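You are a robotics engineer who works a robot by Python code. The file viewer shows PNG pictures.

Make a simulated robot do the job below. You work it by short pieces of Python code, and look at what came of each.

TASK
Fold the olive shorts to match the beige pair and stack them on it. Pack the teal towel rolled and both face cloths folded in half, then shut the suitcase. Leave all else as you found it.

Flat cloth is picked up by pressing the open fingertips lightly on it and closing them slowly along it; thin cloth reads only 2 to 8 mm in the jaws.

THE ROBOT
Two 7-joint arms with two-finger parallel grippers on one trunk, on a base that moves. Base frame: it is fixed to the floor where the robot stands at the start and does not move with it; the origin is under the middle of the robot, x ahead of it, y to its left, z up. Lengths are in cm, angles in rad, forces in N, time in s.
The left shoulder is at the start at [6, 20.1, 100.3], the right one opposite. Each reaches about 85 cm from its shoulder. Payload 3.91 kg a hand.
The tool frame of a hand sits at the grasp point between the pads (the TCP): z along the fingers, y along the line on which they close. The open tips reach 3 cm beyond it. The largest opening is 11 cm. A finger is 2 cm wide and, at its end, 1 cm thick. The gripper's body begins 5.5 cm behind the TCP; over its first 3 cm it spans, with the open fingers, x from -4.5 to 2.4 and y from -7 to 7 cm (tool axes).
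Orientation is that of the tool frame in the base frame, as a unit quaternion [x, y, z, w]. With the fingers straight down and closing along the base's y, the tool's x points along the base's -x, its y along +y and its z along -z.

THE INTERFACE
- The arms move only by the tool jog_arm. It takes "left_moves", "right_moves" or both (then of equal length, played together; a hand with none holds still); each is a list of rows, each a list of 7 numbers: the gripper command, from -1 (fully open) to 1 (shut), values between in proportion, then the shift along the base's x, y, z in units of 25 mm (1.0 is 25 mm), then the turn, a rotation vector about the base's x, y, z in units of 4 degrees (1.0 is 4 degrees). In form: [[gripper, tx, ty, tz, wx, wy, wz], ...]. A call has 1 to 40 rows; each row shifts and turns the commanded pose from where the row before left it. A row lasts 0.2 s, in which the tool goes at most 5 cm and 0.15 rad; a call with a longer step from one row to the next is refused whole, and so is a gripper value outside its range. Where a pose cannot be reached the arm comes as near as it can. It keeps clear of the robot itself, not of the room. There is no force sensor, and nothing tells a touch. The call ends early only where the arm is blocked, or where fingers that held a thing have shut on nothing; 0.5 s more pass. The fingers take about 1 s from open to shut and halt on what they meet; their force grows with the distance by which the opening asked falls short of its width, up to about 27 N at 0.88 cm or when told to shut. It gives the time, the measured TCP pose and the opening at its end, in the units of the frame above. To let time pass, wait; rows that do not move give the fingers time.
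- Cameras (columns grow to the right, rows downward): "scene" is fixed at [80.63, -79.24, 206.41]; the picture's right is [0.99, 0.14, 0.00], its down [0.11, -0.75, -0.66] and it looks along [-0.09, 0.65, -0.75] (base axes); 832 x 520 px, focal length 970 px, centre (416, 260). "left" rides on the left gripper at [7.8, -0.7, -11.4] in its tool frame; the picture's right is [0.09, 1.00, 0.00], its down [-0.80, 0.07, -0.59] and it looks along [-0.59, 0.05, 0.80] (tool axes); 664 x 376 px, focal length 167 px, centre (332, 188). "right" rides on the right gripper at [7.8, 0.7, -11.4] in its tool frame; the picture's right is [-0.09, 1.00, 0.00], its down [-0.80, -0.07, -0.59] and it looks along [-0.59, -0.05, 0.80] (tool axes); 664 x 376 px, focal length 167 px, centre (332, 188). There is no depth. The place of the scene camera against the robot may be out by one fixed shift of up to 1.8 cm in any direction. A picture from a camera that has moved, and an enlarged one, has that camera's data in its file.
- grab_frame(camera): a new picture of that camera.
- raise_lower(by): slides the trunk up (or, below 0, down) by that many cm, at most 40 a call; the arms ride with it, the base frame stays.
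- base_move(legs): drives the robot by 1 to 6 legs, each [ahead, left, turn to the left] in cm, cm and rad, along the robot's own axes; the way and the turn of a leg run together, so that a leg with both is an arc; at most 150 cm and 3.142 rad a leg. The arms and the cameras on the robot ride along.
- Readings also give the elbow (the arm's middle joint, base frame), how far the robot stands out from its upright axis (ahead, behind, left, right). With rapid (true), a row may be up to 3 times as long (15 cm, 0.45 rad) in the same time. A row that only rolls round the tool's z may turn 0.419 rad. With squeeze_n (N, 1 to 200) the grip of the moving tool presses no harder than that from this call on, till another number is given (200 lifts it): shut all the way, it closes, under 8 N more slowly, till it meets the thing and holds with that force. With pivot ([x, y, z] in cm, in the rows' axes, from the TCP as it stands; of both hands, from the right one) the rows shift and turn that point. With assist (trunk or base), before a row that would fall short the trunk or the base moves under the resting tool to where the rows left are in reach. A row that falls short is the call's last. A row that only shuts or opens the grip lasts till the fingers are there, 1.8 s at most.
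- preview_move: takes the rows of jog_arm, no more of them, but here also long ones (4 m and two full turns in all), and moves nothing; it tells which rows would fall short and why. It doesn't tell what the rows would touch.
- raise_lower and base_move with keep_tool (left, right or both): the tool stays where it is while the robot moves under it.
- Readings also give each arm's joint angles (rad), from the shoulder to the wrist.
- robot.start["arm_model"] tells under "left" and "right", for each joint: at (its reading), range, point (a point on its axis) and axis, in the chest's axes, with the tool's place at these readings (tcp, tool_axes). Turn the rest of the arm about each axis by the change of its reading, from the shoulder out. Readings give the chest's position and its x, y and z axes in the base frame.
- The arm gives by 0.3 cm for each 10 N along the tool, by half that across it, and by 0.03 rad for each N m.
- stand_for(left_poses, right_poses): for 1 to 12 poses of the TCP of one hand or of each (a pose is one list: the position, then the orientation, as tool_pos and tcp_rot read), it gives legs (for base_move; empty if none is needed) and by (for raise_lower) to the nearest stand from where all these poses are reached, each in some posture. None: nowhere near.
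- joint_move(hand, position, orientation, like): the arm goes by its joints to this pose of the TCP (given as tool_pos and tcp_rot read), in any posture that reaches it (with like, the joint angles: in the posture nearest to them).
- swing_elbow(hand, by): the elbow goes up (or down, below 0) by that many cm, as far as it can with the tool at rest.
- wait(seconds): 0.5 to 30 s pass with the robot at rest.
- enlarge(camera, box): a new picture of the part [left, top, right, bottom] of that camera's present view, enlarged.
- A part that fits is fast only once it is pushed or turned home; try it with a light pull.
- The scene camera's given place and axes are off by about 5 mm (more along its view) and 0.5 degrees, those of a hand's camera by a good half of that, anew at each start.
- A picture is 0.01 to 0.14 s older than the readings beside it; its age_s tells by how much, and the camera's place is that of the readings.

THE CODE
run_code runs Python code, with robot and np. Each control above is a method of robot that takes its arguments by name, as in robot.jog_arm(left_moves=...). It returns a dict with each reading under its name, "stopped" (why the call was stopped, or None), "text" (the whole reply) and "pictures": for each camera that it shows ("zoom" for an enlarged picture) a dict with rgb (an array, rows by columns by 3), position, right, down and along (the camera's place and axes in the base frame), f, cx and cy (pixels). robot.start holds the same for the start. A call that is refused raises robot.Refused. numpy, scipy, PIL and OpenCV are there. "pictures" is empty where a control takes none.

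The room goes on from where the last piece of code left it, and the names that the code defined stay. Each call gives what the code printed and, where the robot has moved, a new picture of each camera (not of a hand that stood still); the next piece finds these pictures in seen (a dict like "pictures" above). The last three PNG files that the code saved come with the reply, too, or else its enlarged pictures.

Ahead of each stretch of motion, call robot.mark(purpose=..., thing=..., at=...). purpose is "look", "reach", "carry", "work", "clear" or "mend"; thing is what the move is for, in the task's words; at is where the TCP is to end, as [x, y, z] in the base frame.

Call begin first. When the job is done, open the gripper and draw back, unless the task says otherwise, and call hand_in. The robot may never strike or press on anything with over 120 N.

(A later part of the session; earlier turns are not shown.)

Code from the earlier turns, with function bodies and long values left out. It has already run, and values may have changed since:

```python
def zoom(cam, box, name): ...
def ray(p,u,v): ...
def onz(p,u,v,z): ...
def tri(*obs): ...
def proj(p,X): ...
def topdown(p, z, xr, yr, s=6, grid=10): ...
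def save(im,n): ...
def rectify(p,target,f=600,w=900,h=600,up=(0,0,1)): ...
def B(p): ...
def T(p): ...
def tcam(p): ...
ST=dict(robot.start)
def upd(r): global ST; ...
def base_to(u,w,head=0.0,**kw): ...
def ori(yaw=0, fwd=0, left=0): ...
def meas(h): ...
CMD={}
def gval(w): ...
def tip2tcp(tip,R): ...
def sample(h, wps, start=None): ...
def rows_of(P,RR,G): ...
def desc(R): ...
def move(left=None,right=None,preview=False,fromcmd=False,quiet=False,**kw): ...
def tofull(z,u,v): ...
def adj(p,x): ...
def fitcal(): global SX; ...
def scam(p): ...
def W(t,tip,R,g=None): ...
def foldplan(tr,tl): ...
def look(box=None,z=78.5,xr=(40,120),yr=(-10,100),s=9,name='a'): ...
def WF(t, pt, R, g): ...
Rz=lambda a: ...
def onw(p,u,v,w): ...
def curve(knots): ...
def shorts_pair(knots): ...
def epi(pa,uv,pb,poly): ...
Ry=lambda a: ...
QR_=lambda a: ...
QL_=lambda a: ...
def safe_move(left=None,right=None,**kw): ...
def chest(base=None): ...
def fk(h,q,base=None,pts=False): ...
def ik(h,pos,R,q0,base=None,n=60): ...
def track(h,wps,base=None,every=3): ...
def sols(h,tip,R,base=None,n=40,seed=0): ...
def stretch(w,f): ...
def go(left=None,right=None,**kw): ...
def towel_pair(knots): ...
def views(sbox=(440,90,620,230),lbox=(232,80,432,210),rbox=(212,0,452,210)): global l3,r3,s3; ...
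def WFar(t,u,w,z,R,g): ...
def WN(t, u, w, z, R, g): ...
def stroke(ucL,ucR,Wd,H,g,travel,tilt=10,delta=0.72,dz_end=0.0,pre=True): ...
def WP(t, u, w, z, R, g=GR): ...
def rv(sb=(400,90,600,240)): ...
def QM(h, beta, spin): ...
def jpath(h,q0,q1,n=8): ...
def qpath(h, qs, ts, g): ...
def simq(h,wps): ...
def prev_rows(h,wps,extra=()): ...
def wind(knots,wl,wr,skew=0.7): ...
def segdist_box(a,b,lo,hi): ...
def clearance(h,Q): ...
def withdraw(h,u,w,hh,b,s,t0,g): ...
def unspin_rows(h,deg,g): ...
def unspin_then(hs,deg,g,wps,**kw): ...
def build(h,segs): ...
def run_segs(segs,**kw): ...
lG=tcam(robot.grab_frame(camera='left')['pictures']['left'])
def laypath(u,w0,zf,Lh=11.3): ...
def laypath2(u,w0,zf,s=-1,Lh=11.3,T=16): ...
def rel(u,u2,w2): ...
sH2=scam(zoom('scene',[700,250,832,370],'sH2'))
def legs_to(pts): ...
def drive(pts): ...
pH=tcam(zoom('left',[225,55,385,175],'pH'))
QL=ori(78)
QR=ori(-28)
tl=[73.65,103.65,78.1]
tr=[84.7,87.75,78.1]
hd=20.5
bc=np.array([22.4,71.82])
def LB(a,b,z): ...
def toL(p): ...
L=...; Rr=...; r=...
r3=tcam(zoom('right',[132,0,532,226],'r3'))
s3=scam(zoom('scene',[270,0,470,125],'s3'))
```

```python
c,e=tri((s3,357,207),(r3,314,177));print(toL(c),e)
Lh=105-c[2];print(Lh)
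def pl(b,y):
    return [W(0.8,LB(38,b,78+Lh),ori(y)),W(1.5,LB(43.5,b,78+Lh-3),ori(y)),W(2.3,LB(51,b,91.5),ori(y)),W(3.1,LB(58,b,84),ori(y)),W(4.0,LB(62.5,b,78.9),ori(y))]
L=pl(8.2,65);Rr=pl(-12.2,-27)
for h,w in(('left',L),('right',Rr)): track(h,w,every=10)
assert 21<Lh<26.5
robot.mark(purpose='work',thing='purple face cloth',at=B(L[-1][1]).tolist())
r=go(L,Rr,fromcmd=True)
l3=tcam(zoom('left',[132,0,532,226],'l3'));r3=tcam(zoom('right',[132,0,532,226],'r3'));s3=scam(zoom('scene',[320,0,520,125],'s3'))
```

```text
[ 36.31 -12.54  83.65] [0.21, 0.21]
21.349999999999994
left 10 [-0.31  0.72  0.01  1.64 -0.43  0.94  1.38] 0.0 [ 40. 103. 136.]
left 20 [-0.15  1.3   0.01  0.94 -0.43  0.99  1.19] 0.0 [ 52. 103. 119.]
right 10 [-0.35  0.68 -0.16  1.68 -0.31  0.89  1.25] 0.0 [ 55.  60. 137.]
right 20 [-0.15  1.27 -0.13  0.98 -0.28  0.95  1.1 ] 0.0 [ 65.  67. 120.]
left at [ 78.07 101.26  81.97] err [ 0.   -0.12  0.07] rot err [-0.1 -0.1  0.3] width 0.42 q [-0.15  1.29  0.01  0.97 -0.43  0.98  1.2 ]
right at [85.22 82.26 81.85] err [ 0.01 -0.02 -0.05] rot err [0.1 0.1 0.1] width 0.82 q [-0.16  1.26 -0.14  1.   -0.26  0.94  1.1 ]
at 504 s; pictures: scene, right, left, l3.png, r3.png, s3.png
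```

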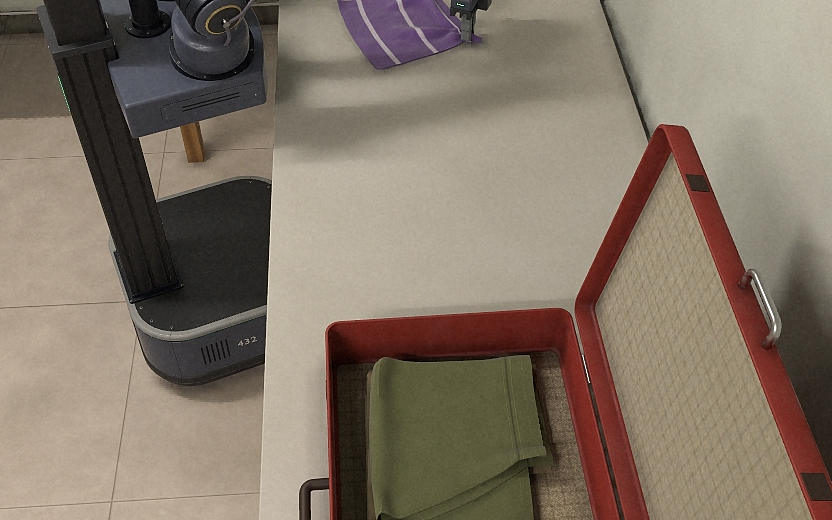

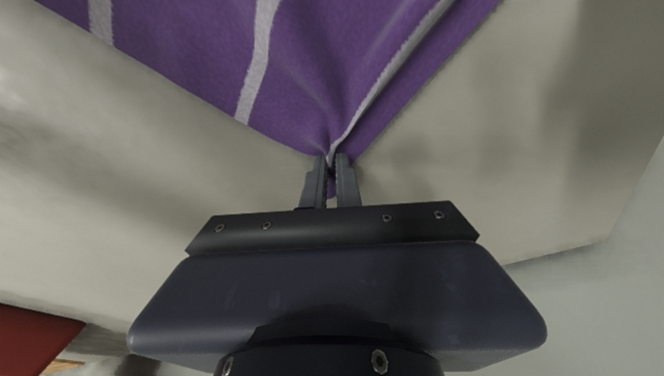

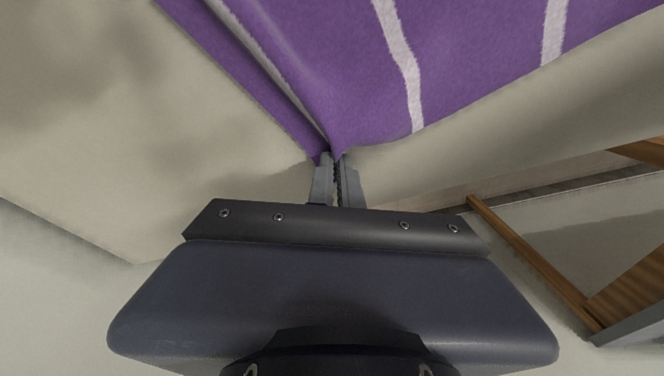

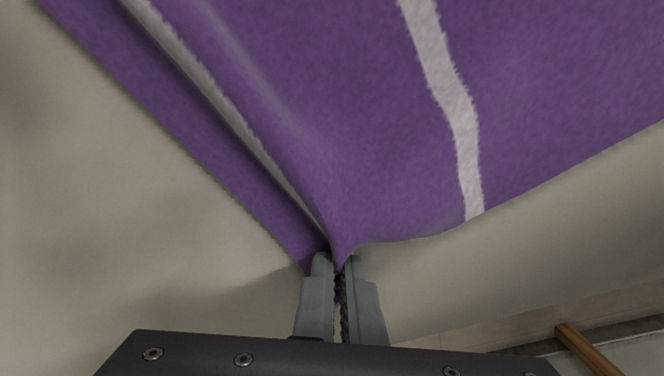

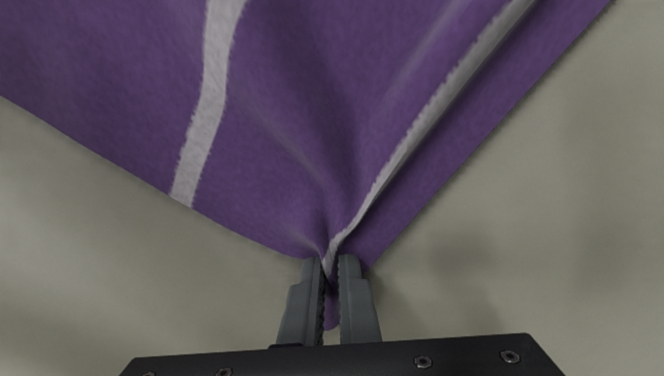

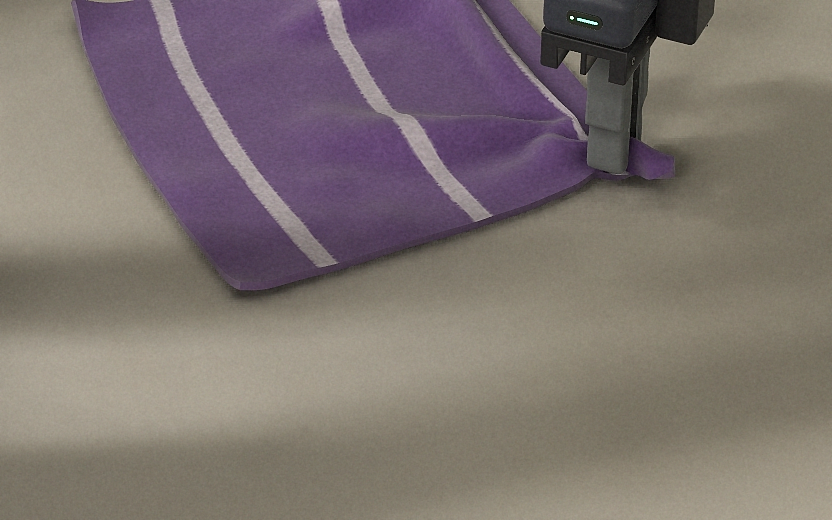

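```python
L=[W(0.2,LB(62.5,8.2,78.9),ori(65),0.4),W(1.0,LB(63,8.2,78.9),ori(65),4.0),W(1.4,LB(63.2,8.2,79.2),ori(65),4.6),W(2.4,LB(62.5,8.2,86),ori(58),4.6),W(4.0,LB(59.5,1,89),ori(hd),4.6)]
Rr=[W(0.2,LB(62.5,-12.2,78.9),ori(-27),0.8),W(1.0,LB(63,-12.2,78.9),ori(-27),4.0),W(1.4,LB(63.2,-12.2,79.2),ori(-27),4.6),W(2.4,LB(60,-13,86),ori(-20),4.6),W(4.0,LB(42,-7,89),ori(hd),4.6)]
robot.mark(purpose='reach',thing='purple face cloth',at=B(L[-1][1]).tolist())
r=go(L,Rr,fromcmd=True)
l3=tcam(zoom('left',[132,0,532,226],'l3'));r3=tcam(zoom('right',[192,40,532,232],'r3'));s3=scam(zoom('scene',[320,0,520,125],'s3'))
```

```text
left at [77.85 93.61 92.  ] err [0.07 0.01 0.  ] rot err [ 0.2  0.2 -0. ] width 4.64 q [-0.27  1.14  0.16  1.03 -0.53  1.16  0.61]
right at [64.2  79.98 92.05] err [0.01 0.01 0.05] rot err [ 0.  -0.1  0.2] width 4.59 q [-0.36  0.72  0.    1.89 -0.51  0.72  0.77]
at 514 s; pictures: scene, right, left, l3.png, r3.png, s3.png
```

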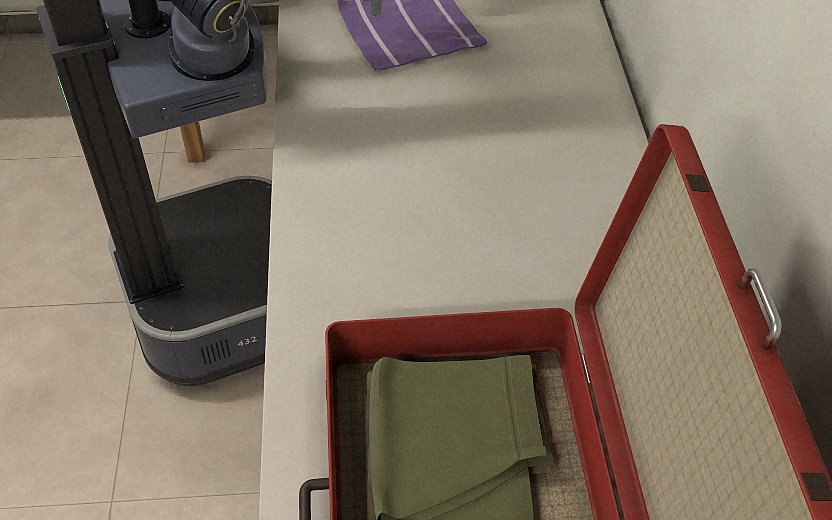

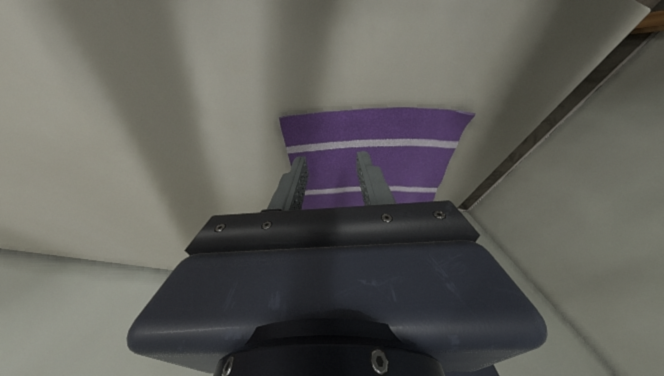

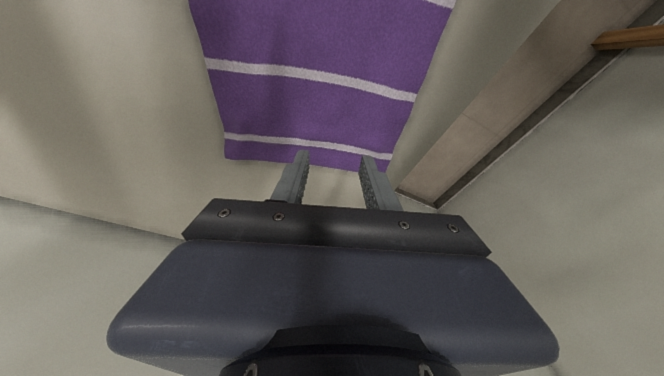

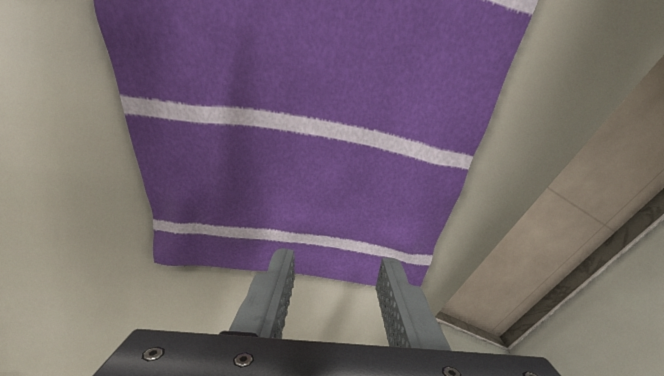

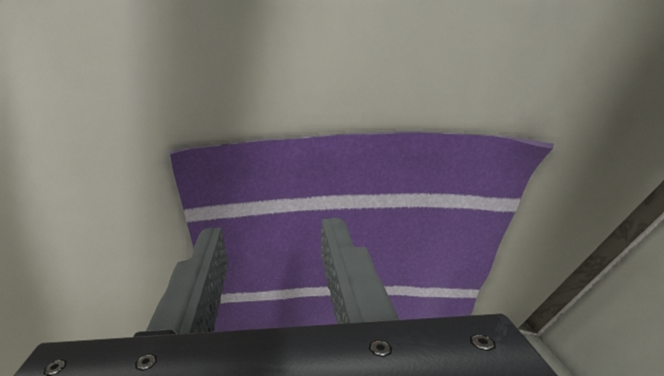

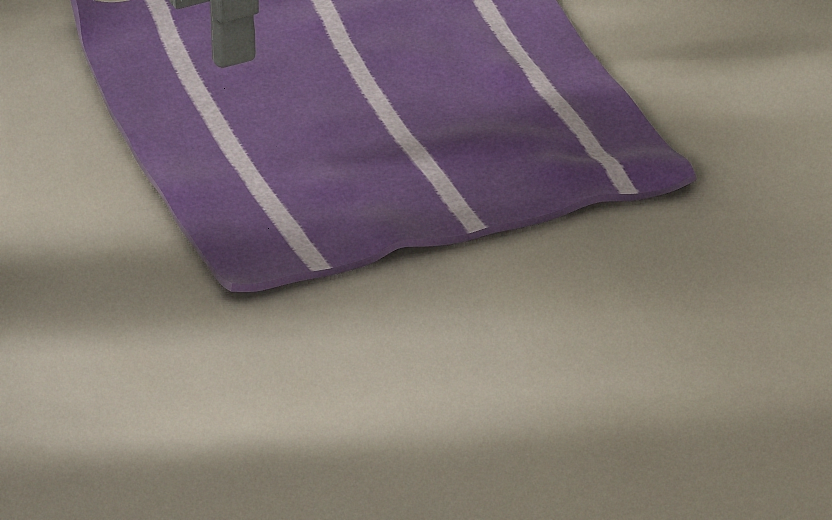

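```python
z=78.45
for n,p,px in [('L far-right',l3,(154,263)),('L far-left',l3,(422,286)),('L s1 r',l3,(153,225)),('L s1 l',l3,(432,259)),('L mid r',l3,(121,104)),('L mid l',l3,(471,162)),('L s3 l',l3,(535,7)),('L r',l3,(95,2)),
               ('R near-right',r3,(171,154)),('R near-left',r3,(553,146)),('R s3 r',r3,(185,216)),('R s3 l',r3,(518,205)),('R mid l',r3,(478,294)),('R near mid',r3,(360,136)),
               ('S nr',s3,(232,288)),('S fr',s3,(694,180)),('S s3',s3,(320,268)),('S mid',s3,(477,230)),('S s1',s3,(628,192))]:
    print(n,toL(onz(p,*px,z)))
```

```text
L far-right [ 65.47 -15.88  78.45]
L far-left [65.81 11.13 78.45]
L s1 r [ 61.61 -14.88  78.45]
L s1 l [62.72 11.25 78.45]
L mid r [ 52.83 -14.61  78.45]
L mid l [54.21 11.82 78.45]
L s3 l [45.62 12.49 78.45]
L r [ 47.83 -14.39  78.45]
R near-right [ 39.67 -14.23  78.45]
R near-left [41.45 13.28 78.45]
R s3 r [ 44.49 -14.4   78.45]
R s3 l [45.81 12.37 78.45]
R mid l [54.74 11.76 78.45]
R near mid [39.61 -0.59 78.45]
S nr [ 39.88 -13.9   78.45]
S fr [ 65.64 -15.26  78.45]
S s3 [ 44.64 -14.19  78.45]
S mid [ 53.37 -14.55  78.45]
S s1 [ 62.   -14.79  78.45]
at 514 s; pictures: none, as the robot has not moved
```

```python
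Qm=ori(hd-2.9);tl=LB(61.0,-2.15,78.1);tr=LB(44.5,-1.4,78.1)
up=lambda p,dz:[p[0],p[1],p[2]+dz]
L=[W(1.2,up(tl,3.4),Qm,4.6),W(2.0,tl,Qm,4.6),W(2.2,tl,Qm,4.6)]
Rr=[W(1.2,up(tr,3.4),Qm,4.6),W(2.0,tr,Qm,4.6),W(2.2,tr,Qm,4.6)]
robot.mark(purpose='reach',thing='purple face cloth',at=B(L[-1][1]).tolist())
r=go(L,Rr,fromcmd=True)
ok=r and all(0.1<(meas(h)[0]-CMD[h][0])[2]<0.45 for h in('left','right'))
if ok:
    robot.mark(purpose='work',thing='purple face cloth',at=B(LB(59,-3,106)).tolist())
    L=[W(1.6,tl,Qm,1.5),W(2.0,tl,Qm,0),W(2.6,tl,Qm,0)];Rr=[W(1.6,tr,Qm,1.5),W(2.0,tr,Qm,0),W(2.6,tr,Qm,0)]
    r=go(L,Rr,fromcmd=True)
    if r and ST['left_gripper_width']>0.3 and ST['right_gripper_width']>0.3:
        L=[W(1.6,up(tl,10),Qm),W(3.2,LB(59,-3,103),ori(hd))];Rr=[W(1.6,up(tr,10),Qm),W(3.2,LB(42.45,-3,103),ori(hd))]
        r=go(L,Rr,fromcmd=True)
l3=tcam(zoom('left',[182,0,482,210],'l3'));r3=tcam(zoom('right',[262,60,402,190],'r3'));s3=scam(zoom('scene',[300,0,500,125],'s3'))
```

```text
left at [80.34 91.15 81.35] err [ 0.05 -0.02  0.25] rot err [0.1 0.1 0.2] width 4.64 q [-0.26  1.43  0.17  0.83 -0.58  1.08  0.58]
right at [64.65 86.08 81.36] err [ 0.08 -0.01  0.26] rot err [ 0.  -0.1 -0. ] width 4.59 q [-0.41  1.09 -0.05  1.69 -0.55  0.56  0.93]
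left at [80.36 91.14 81.32] err [ 0.07 -0.02  0.22] rot err [ 0.  -0.2  0.2] width 0.64 q [-0.26  1.42  0.17  0.84 -0.58  1.06  0.58]
right at [64.67 86.15 81.36] err [0.1  0.05 0.26] rot err [ 0.2  0.  -0. ] width 0.78 q [-0.41  1.08 -0.05  1.69 -0.54  0.56  0.92]
left at [ 78.77  89.67 106.01] err [ 0.06 -0.    0.01] rot err [ 0.   0.  -0.1] width 0.38 q [-0.41  1.06  0.2   0.79 -0.48  1.5   0.61]
right at [ 63.24  83.84 106.06] err [ 0.03 -0.04  0.06] rot err [ 0.2  0.1 -0.2] width 0.42 q [-0.46  0.53  0.12  1.68 -0.39  1.15  0.77]
at 531 s; pictures: scene, right, left, l3.png, r3.png, s3.png
```

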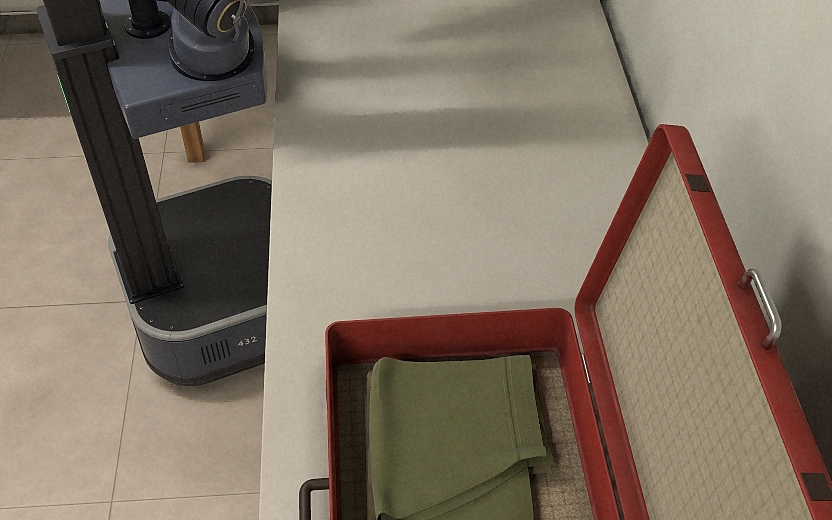

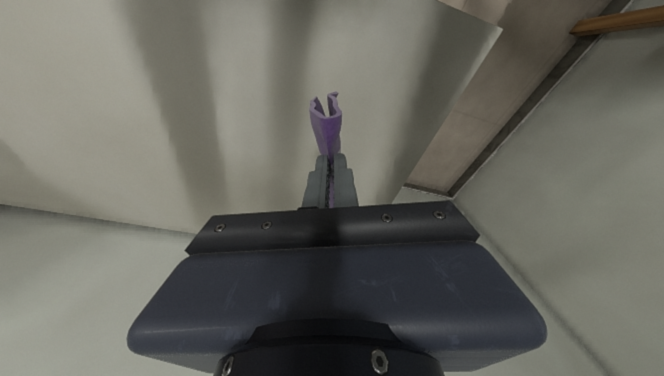

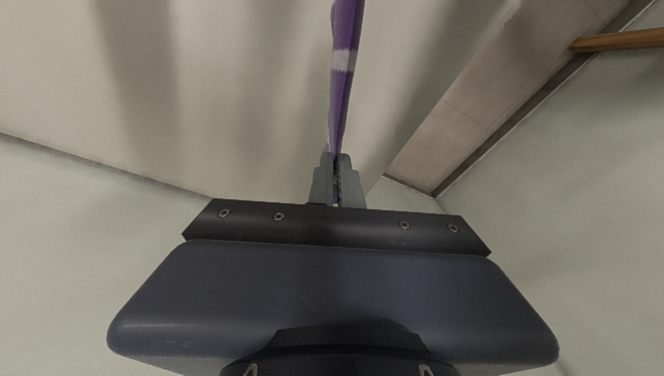

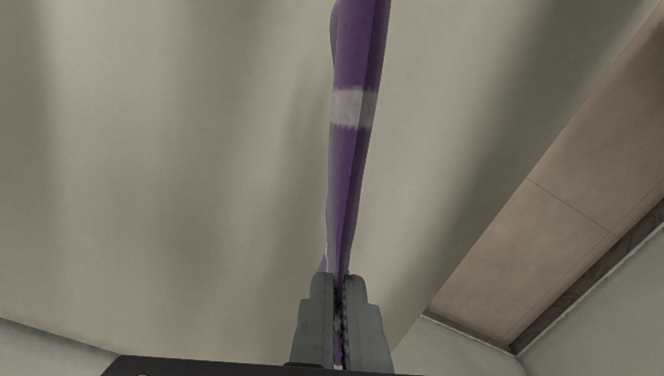

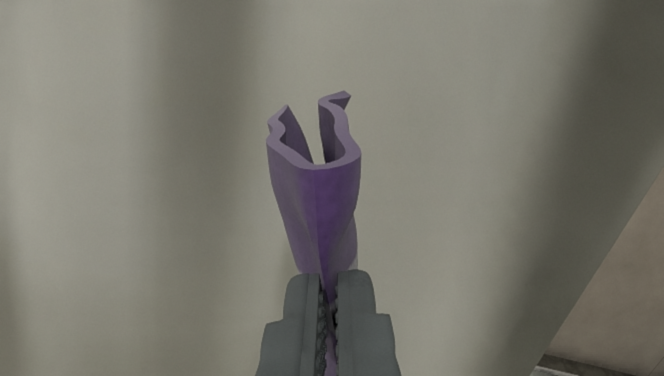

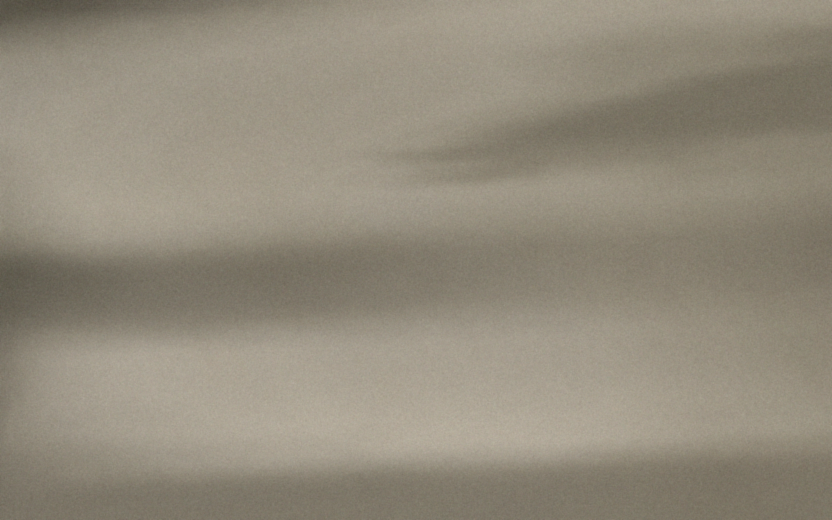

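```python
robot.mark(purpose='carry',thing='purple face cloth',at=B([81,-45.5,106]).tolist())
r=drive([(22.3,15,0.0),(22.3,-42.5,0.0)])
r3=tcam(zoom('right',[232,30,432,210],'r3'));l3=tcam(zoom('left',[182,0,482,210],'l3'))
```

```text
base [ 21.69 -42.46] -0.5 stopped None
[ 80.68 -45.7  106.05]
[ 64.08 -45.71 106.04]
at 538 s; pictures: scene, right, left, r3.png, l3.png
```

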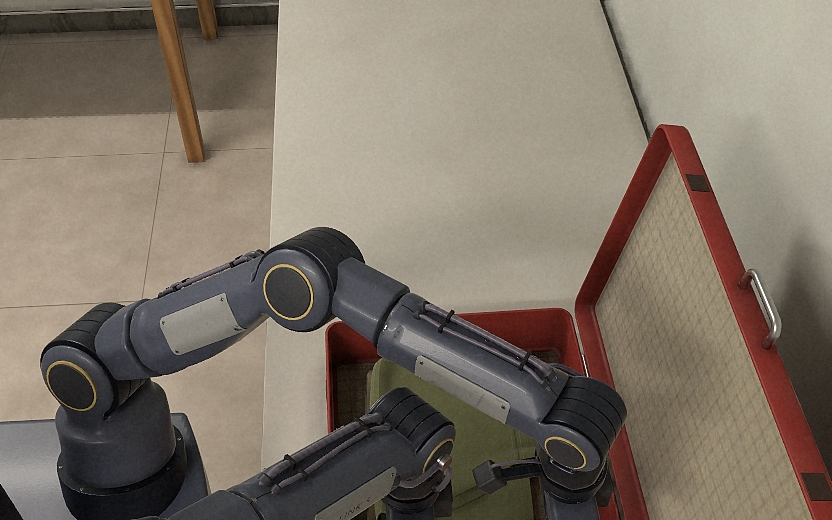

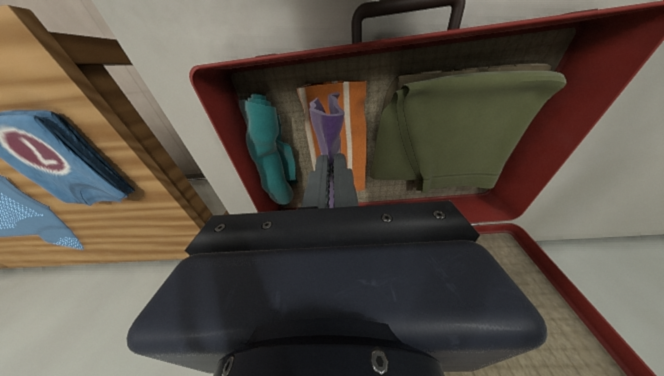

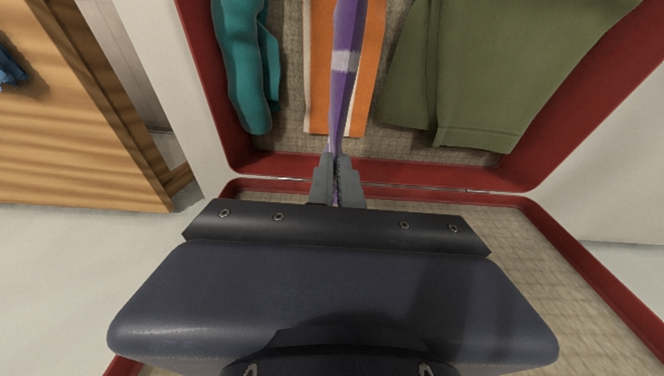

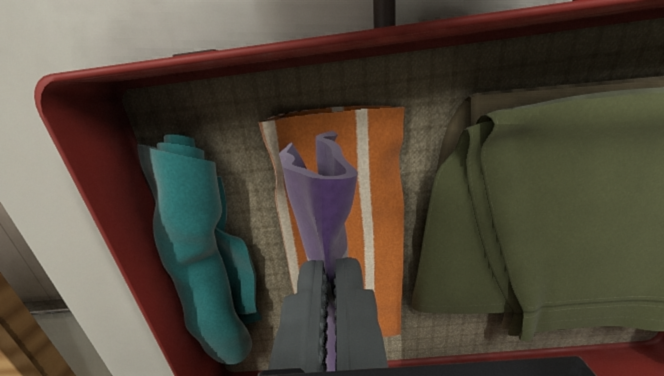

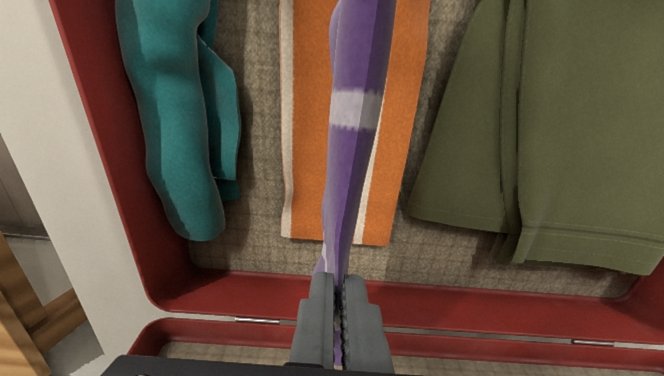

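```python
print(onz(l3,281,238,79.4).round(1),onz(l3,388,246,79.4).round(1),onz(r3,259,122,79.4).round(1),onz(r3,404,107,79.4).round(1))
def laypath3(u,w0,zf,Lh=11.2,T=26):
    return [W(2.0,[u,w0,zf+Lh+0.6],ori(0,0,0)),W(2.8,[u,w0+3.6,zf+Lh-1.6],ori(0,0,-T*0.4)),W(3.6,[u,w0+7.8,zf+6],ori(0,0,-T*0.75)),W(4.6,[u,w0+11.5,zf+1.7],ori(0,0,-T))]
L=laypath3(80.8,-52.0,79.5);Rr=laypath3(64.22,-52.0,79.5)
for h,w in(('left',L),('right',Rr)): track(h,w,every=8)
robot.mark(purpose='carry',thing='purple face cloth',at=B(L[-1][1]).tolist())
r=go(L,Rr,fromcmd=True)
r3=tcam(zoom('right',[132,60,432,230],'r3'));l3=tcam(zoom('left',[82,0,482,226],'l3'))
```

```text
[ 85.8 -51.7  79.4] [ 85.6 -38.   79.4] [ 59.3 -52.2  79.4] [ 59.3 -38.7  79.4]
left 8 [-0.45  1.27  0.18  0.73 -0.49  1.36  0.68] 0.0 [ 57. -32. 123.]
left 16 [-0.16  1.16  0.29  1.09 -0.42  0.97  0.54] 0.0 [ 59. -23. 124.]
left 23 [ 0.12  1.21  0.39  1.19 -0.37  0.8   0.29] 0.0 [ 59. -15. 119.]
right 8 [-0.32  0.61  0.04  1.86 -0.47  0.86  0.7 ] 0.0 [ 46. -67. 137.]
right 16 [-0.59  0.93 -0.06  1.7  -0.59  0.94  1.  ] 0.0 [ 50. -56. 133.]
right 23 [-0.72  1.26 -0.09  1.42 -0.59  1.09  1.12] 0.0 [ 52. -46. 126.]
left at [ 80.75 -39.13  83.9 ] err [-0.05  0.06  0.  ] rot err [-0.2  0.   0.1] width 0.38 q [ 0.12  1.2   0.39  1.2  -0.36  0.79  0.29]
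right at [ 64.19 -39.12  83.89] err [-0.03  0.07 -0.01] rot err [ 0.1 -0.1 -0.2] width 0.38 q [-0.73  1.26 -0.1   1.43 -0.58  1.08  1.12]
at 545 s; pictures: scene, right, left, r3.png, l3.png
```

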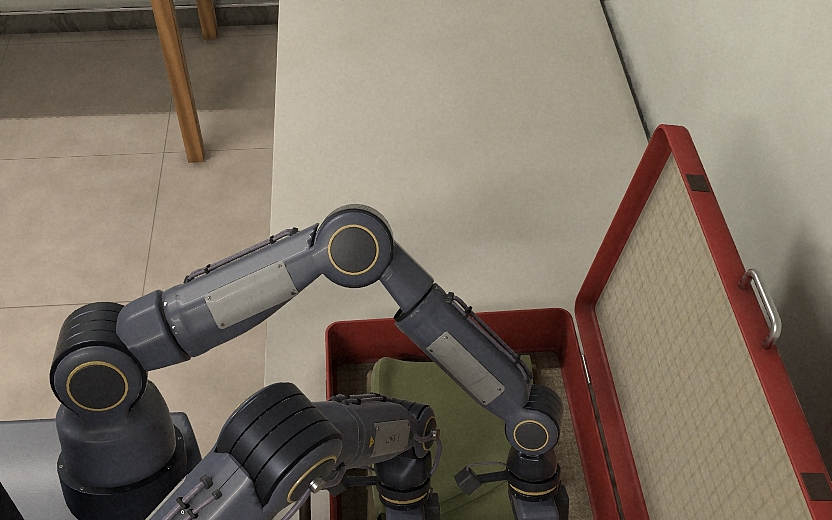

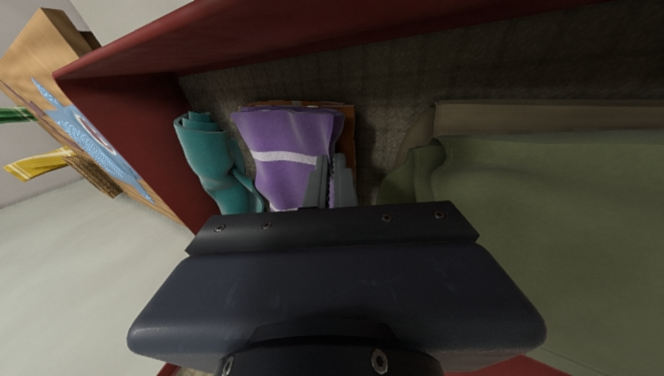

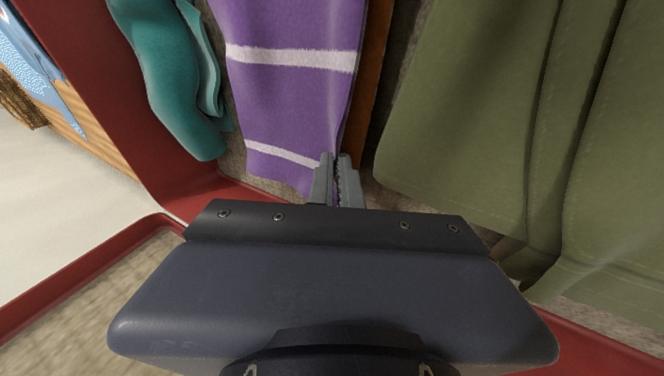

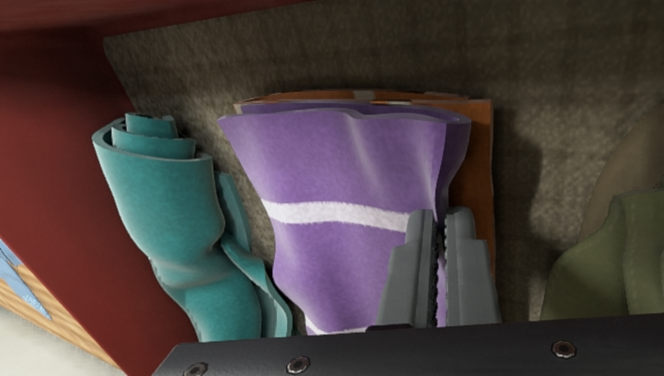

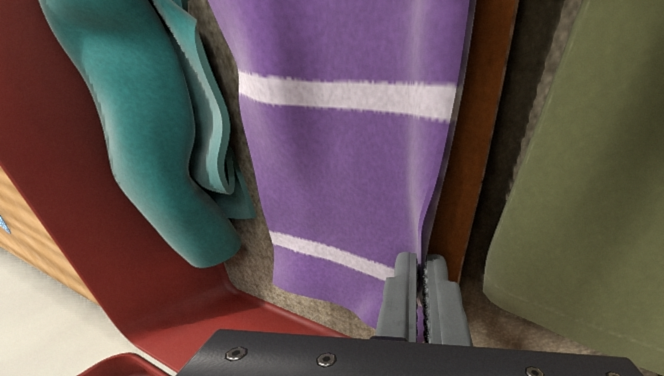

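```python
Qe=ori(0,0,-26)
def rel(u,u2,w2,z2,Q2): return [W(0.2,[u,-40.5,81.2],Qe,0.4),W(1.0,[u,-40.2,81.6],Qe,3.2),W(1.4,[u,-39.9,82.1],Qe,3.6),W(2.2,[u,-39.5,87],ori(0,0,-16),4.0),W(3.8,[u2,w2,z2],Q2,4.0)]
L=rel(80.8,76,-30,102,ori(0));Rr=rel(64.22,62,-50,100,ori(0))
robot.mark(purpose='clear',thing='purple face cloth',at=B(L[-1][1]).tolist())
r=go(L,Rr,fromcmd=True)
r3=tcam(zoom('right',[242,70,422,210],'r3'));l3=tcam(zoom('left',[122,0,362,190],'l3'))
```

```text
left at [ 75.91 -30.02 104.99] err [-0.09 -0.02 -0.01] rot err [-0.3 -0.2 -0. ] width 4.03 q [-0.12  0.69  0.22  1.34 -0.5   1.27  0.49]
right at [ 62.   -50.06 102.98] err [-0.   -0.06 -0.02] rot err [-0.  -0.3  0.1] width 3.98 q [-0.41  0.46  0.07  1.86 -0.4   1.02  0.71]
at 550 s; pictures: scene, right, left, r3.png, l3.png
```

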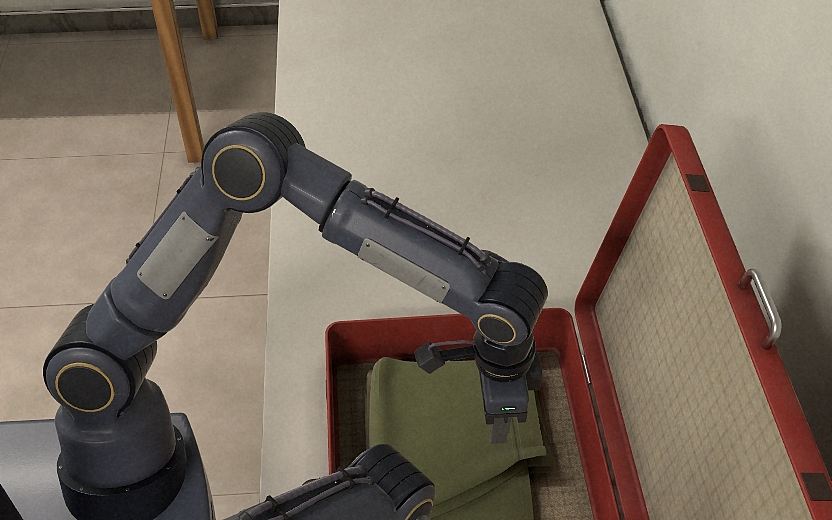

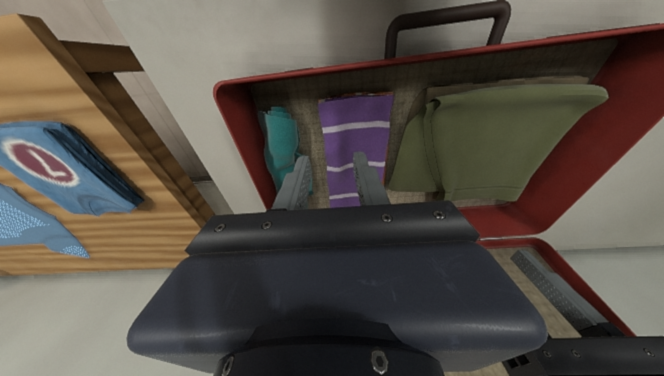

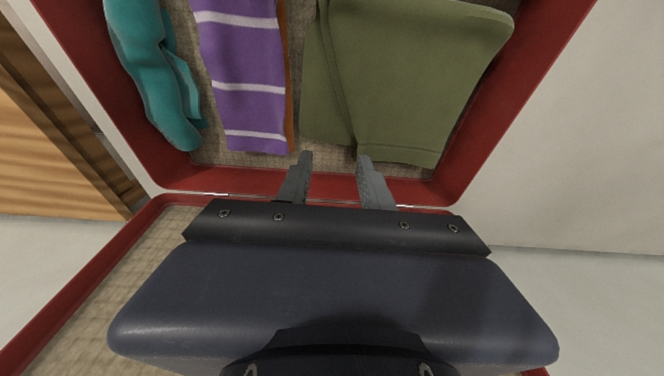

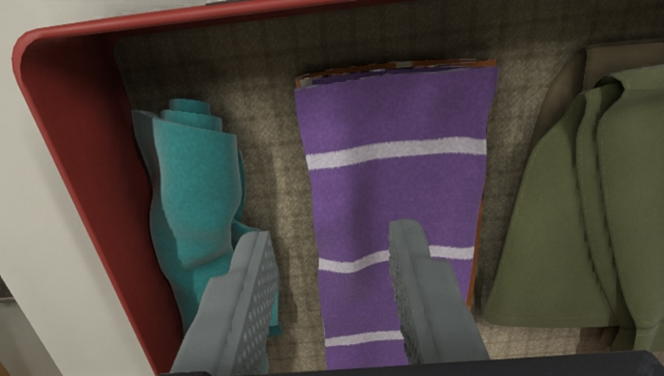

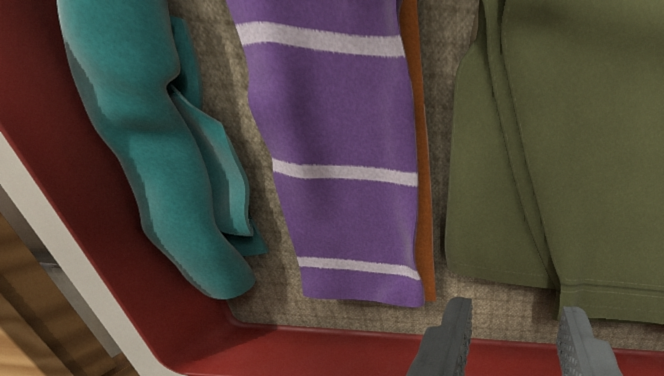

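```python
from scipy.optimize import brentq
def sym(p,a,b,wc=-34.2):
    f=lambda d:onw(p,*a,wc+d)[2]-onw(p,*b,wc-d)[2]
    d=brentq(f,0.5,35);return onw(p,*a,wc+d).round(2),onw(p,*b,wc-d).round(2)
print('bar',sym(sH2,(490,88),(597,340)))
print('feet',sym(sH2,(445,160),(551,412)))
sS=scam(zoom('scene',[540,290,640,420],'sS'))
lh=tcam(zoom('left',[150,160,450,230],'lh'))
sT=scam(zoom('scene',[620,110,760,220],'sT'))
```

```text
bar (array([101.07, -30.38, 129.76]), array([101.25, -38.02, 129.76]))
feet (array([100.68, -30.36, 127.05]), array([100.94, -38.04, 127.05]))
at 550 s; pictures: sS.png, lh.png, sT.png
```

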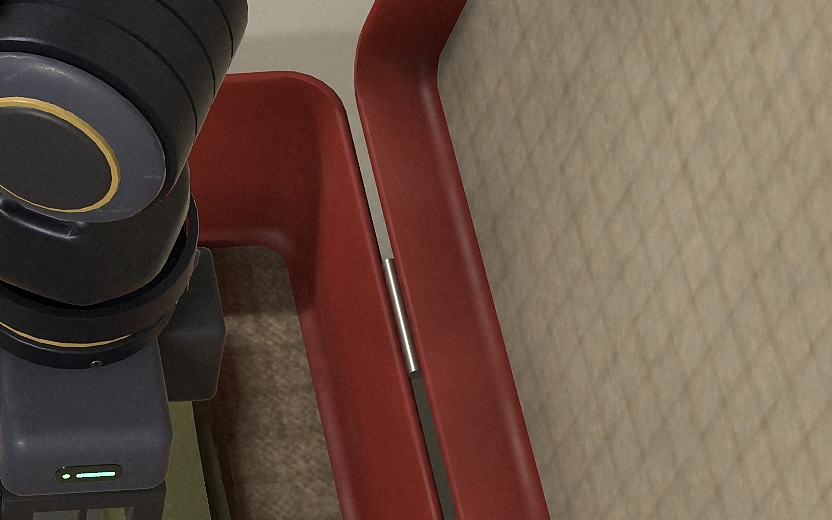

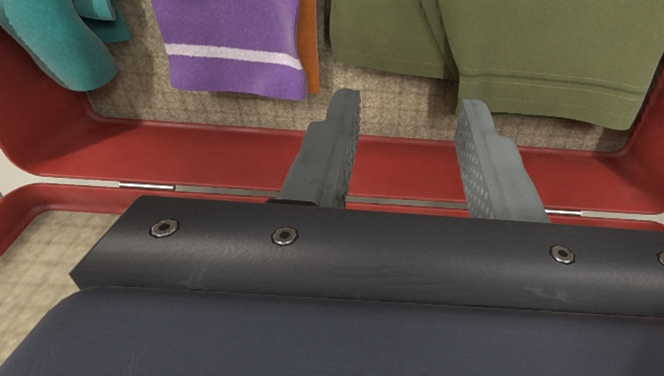

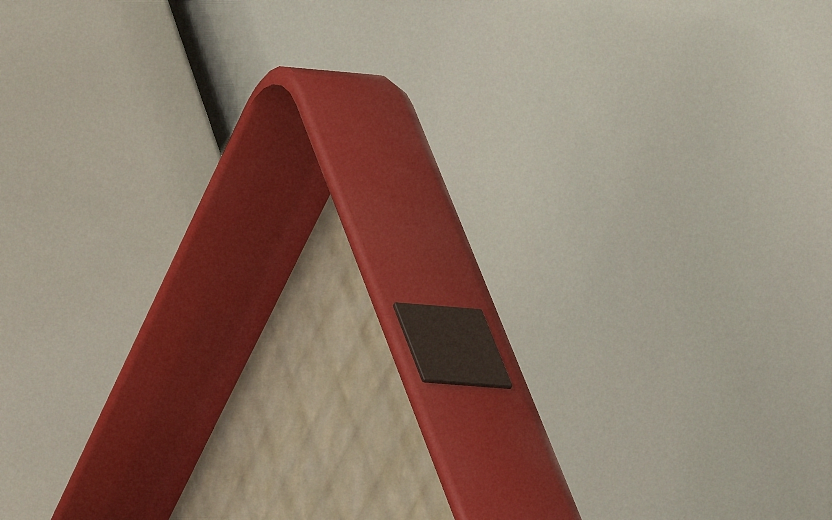

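```python
hg,e=tri((sS,390,259),(lh,583,213));print('hinge L',hg,e)
print(onz(lh,120,185,hg[2]).round(2),onz(lh,174,188,hg[2]).round(2),onz(sS,416,374,hg[2]).round(2))
print('hinge R',tri((lG,274,179),(lh,120,185)) )
print('lid corner',onw(sT,279,68,-2.6).round(1),onw(sT,385,77,-2.6).round(1))
H=np.array([93.0,89.0]);bar=np.array([101.15,129.5]);Rb=np.linalg.norm(bar-H);print(Rb,np.degrees(np.arctan2(bar[1]-H[1],H[0]-bar[0])))
def hq(phi,yaw=-90): return ori(yaw,90-phi,0)
q=np.array(ST['left_joint angles'])
for bu,al,phi in [(21.7,101,30),(21.7,101,35),(21.7,90,38),(21.7,72,42),(9,72,42),(9,55,45),(9,35,48),(9,15,50),(9,2.5,52)]:
    p=np.array([H[0]-Rb*np.cos(np.radians(al)),-34.2,H[1]+Rb*np.sin(np.radians(al))]);R=hq(phi);tcp=p-1.2*R.apply([0,0,1])
    q,e,el=ik('left',tcp,R,q,(bu,-42.46,109.4,0),200)
    P=fk('left',q,(bu,-42.46,109.4,0),True)[2]
    print(bu,al,phi,q.round(2),round(e,3),'elbow',el.round(0),'wrist',P[5].round(0))
```

```text
hinge L [92.76 -9.79 87.55] [0.28, 0.28]
[ 93.43 -56.8   87.55] [ 93.33 -51.53  87.55] [ 92.74 -15.32  87.55]
hinge R (array([ 98.24, -62.31,  81.46]), [0.46, 0.46])
lid corner [ 98.7  -2.6 126. ] [101.7  -2.6 125.5]
41.311892960744366 101.37793123097812
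21.7 101 30 [-0.3   1.    0.41  0.38 -1.07  0.95 -1.15] 0.0 elbow [ 55. -24. 129.] wrist [ 82. -34. 140.]
21.7 101 35 [-0.4   1.19  0.46  0.03 -1.01  1.17 -1.41] 0.203 elbow [ 56. -30. 125.] wrist [ 83. -37. 140.]
21.7 90 38 [-0.28  0.75  0.42  0.76 -1.04  1.06 -1.01] 0.0 elbow [ 50. -20. 135.] wrist [ 76. -34. 144.]
21.7 72 42 [-0.25  0.39  0.44  1.34 -1.01  1.03 -0.75] 0.0 elbow [ 40. -15. 140.] wrist [ 64. -34. 143.]
9 72 42 [-0.27  0.78  0.43  0.73 -1.01  1.11 -1.04] 0.0 elbow [ 38. -20. 134.] wrist [ 64. -34. 143.]
9 55 45 [-0.21  0.46  0.42  1.39 -1.03  0.96 -0.71] 0.0 elbow [ 29. -15. 139.] wrist [ 54. -34. 138.]
9 35 48 [-0.23  0.3   0.37  1.91 -1.18  0.78 -0.33] 0.0 elbow [ 25. -13. 141.] wrist [ 45. -34. 129.]
9 15 50 [-0.3   0.45  0.24  2.26 -1.74  0.68  0.37] 0.0 elbow [ 29. -16. 139.] wrist [ 39. -34. 116.]
9 2.5 52 [-0.25  0.73  0.2   2.31 -2.16  0.77  0.79] 0.0 elbow [ 37. -19. 135.] wrist [ 38. -34. 108.]
at 550 s; pictures: none, as the robot has not moved
```

```python
h1=tcam(zoom('right',[465,222,525,256],'h1'));h2=tcam(zoom('left',[385,195,445,219],'h2'));h3=tcam(zoom('left',[190,180,250,206],'h3'))
print(h1['position'],h2['position'])
```

```text
[ 54.09 -49.35 114.3 ] [ 68.05 -30.59 116.26]
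at 550 s; pictures: h1.png, h2.png, h3.png
```

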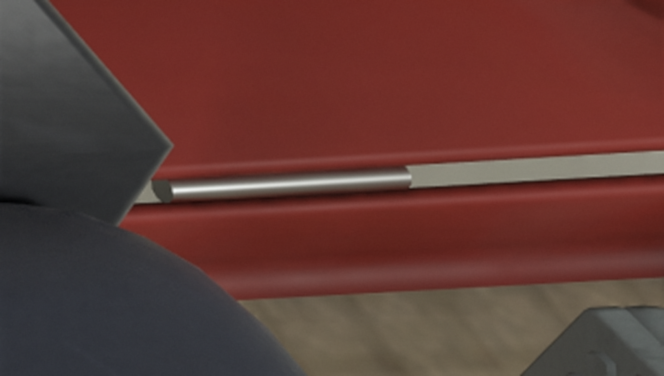

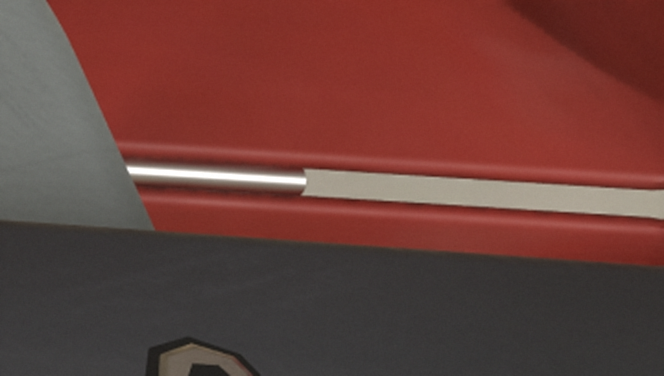

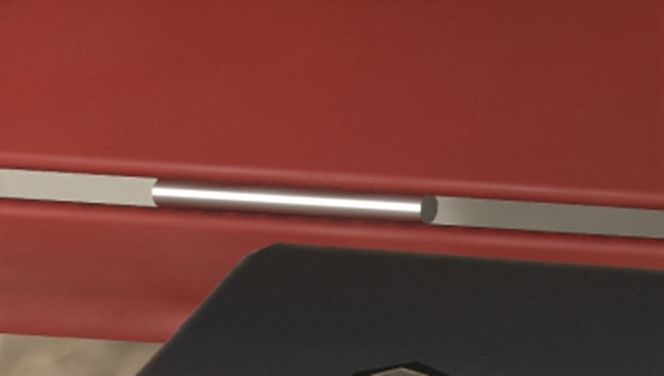

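```python
print(tri((h1,406,177),(h2,301,182),(sS,390,261)))
print(tri((h1,406,177),(h2,301,182)))
print(tri((h1,163,191),(sS,416,373)))
for z in (87.5,88,88.5,89):
    print(z,onz(h1,406,177,z).round(2),onz(h2,301,182,z).round(2),onz(sS,390,261,z).round(2),onz(h1,163,191,z).round(2),onz(sS,416,373,z).round(2),onz(h3,158,193,z).round(2),onz(h3,429,210,z).round(2))
```

```text
(array([ 92.38, -10.43,  88.37]), [0.21, 0.18, 0.34])
(array([ 91.99, -10.58,  88.73]), [0.05, 0.05])
(array([ 92.45, -15.69,  88.47]), [0.18, 0.18])
87.5 [93.87 -8.74 87.5 ] [93.01 -9.67 87.5 ] [ 92.73 -10.18  87.5 ] [ 93.92 -14.17  87.5 ] [ 92.76 -15.24  87.5 ] [ 93.42 -56.82  87.5 ] [ 93.37 -51.53  87.5 ]
88 [93.12 -9.49 88.  ] [ 92.57 -10.03  88.  ] [ 92.59 -10.54  88.  ] [ 93.18 -14.83  88.  ] [ 92.63 -15.57  88.  ] [ 92.97 -56.37  88.  ] [ 92.93 -51.17  88.  ]
88.5 [ 92.38 -10.25  88.5 ] [ 92.14 -10.4   88.5 ] [ 92.46 -10.89  88.5 ] [ 92.43 -15.48  88.5 ] [ 92.49 -15.9   88.5 ] [ 92.53 -55.91  88.5 ] [ 92.49 -50.81  88.5 ]
89 [ 91.64 -11.01  89.  ] [ 91.7  -10.76  89.  ] [ 92.32 -11.24  89.  ] [ 91.69 -16.14  89.  ] [ 92.36 -16.24  89.  ] [ 92.09 -55.45  89.  ] [ 92.05 -50.44  89.  ]
at 550 s; pictures: none, as the robot has not moved
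```

```python
b1,b2=sym(sH2,(490,92),(592,340),-33.3);print(b1,b2)
H=np.array([92.35,88.55]);bar=np.array([(b1[0]+b2[0])/2,b1[2]-0.3])
Qh=hq(30);d=Qh.apply([0,0,1]);pb=np.array([bar[0],-33.3,bar[1]])
L=[W(1.8,[80,-31,116],ori(-40,22),3.4),W(3.0,[87,-32.7,129],ori(-78,50),3.2),W(4.0,pb-5*d,Qh,3.2)]
Rr=[W(3.0,[55,-71,101],ori(0),4.0)]
for h,w in(('left',L),('right',Rr)): track(h,w,every=4)
robot.mark(purpose='reach',thing='suitcase lid',at=B(tip2tcp(pb+1.7*d,Qh)).tolist())
r=go(L,Rr,fromcmd=True)
l3=tcam(zoom('left',[212,60,452,210],'l3'));s3=scam(zoom('scene',[660,230,832,370],'s3'))
```

```text
[101.67 -29.48 128.53] [101.78 -37.12 128.53]
left 4 [-0.15  0.63  0.26  1.32 -0.57  1.28  0.33] 0.0 [ 48. -16. 136.]
left 8 [-0.17  0.53  0.34  1.28 -0.67  1.26 -0.02] 0.0 [ 45. -15. 138.]
left 12 [-0.23  0.48  0.39  1.21 -0.88  1.18 -0.39] 0.0 [ 43. -15. 139.]
left 16 [-0.24  0.53  0.41  1.09 -1.05  1.   -0.72] 0.0 [ 45. -16. 138.]
left 20 [-0.25  0.75  0.41  0.77 -1.12  0.91 -0.97] 0.0 [ 50. -19. 134.]
right 4 [-0.35  0.38  0.05  1.93 -0.41  1.01  0.64] 0.0 [ 39. -70. 140.]
right 8 [-0.21  0.2  -0.01  2.05 -0.41  1.    0.44] 0.0 [ 34. -73. 141.]
right 12 [-0.07  0.06 -0.09  2.1  -0.41  1.01  0.2 ] 0.0 [ 30. -74. 141.]
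right 15 [-0.04  0.03 -0.13  2.11 -0.41  1.01  0.12] 0.0 [ 29. -74. 141.]
time x 1.11
left at [ 94.73 -33.42 132.19] err [-0.07 -0.12 -0.04] rot err [-0.2  0.3  0. ] width 3.14 q [-0.25  0.74  0.41  0.78 -1.11  0.91 -0.97]
right at [ 54.98 -71.01 103.99] err [-0.02 -0.01 -0.01] rot err [ 0.1 -0.4  0.1] width 3.98 q [-0.04  0.02 -0.13  2.11 -0.41  1.01  0.12]
at 555 s; pictures: scene, right, left, l3.png, s3.png
```

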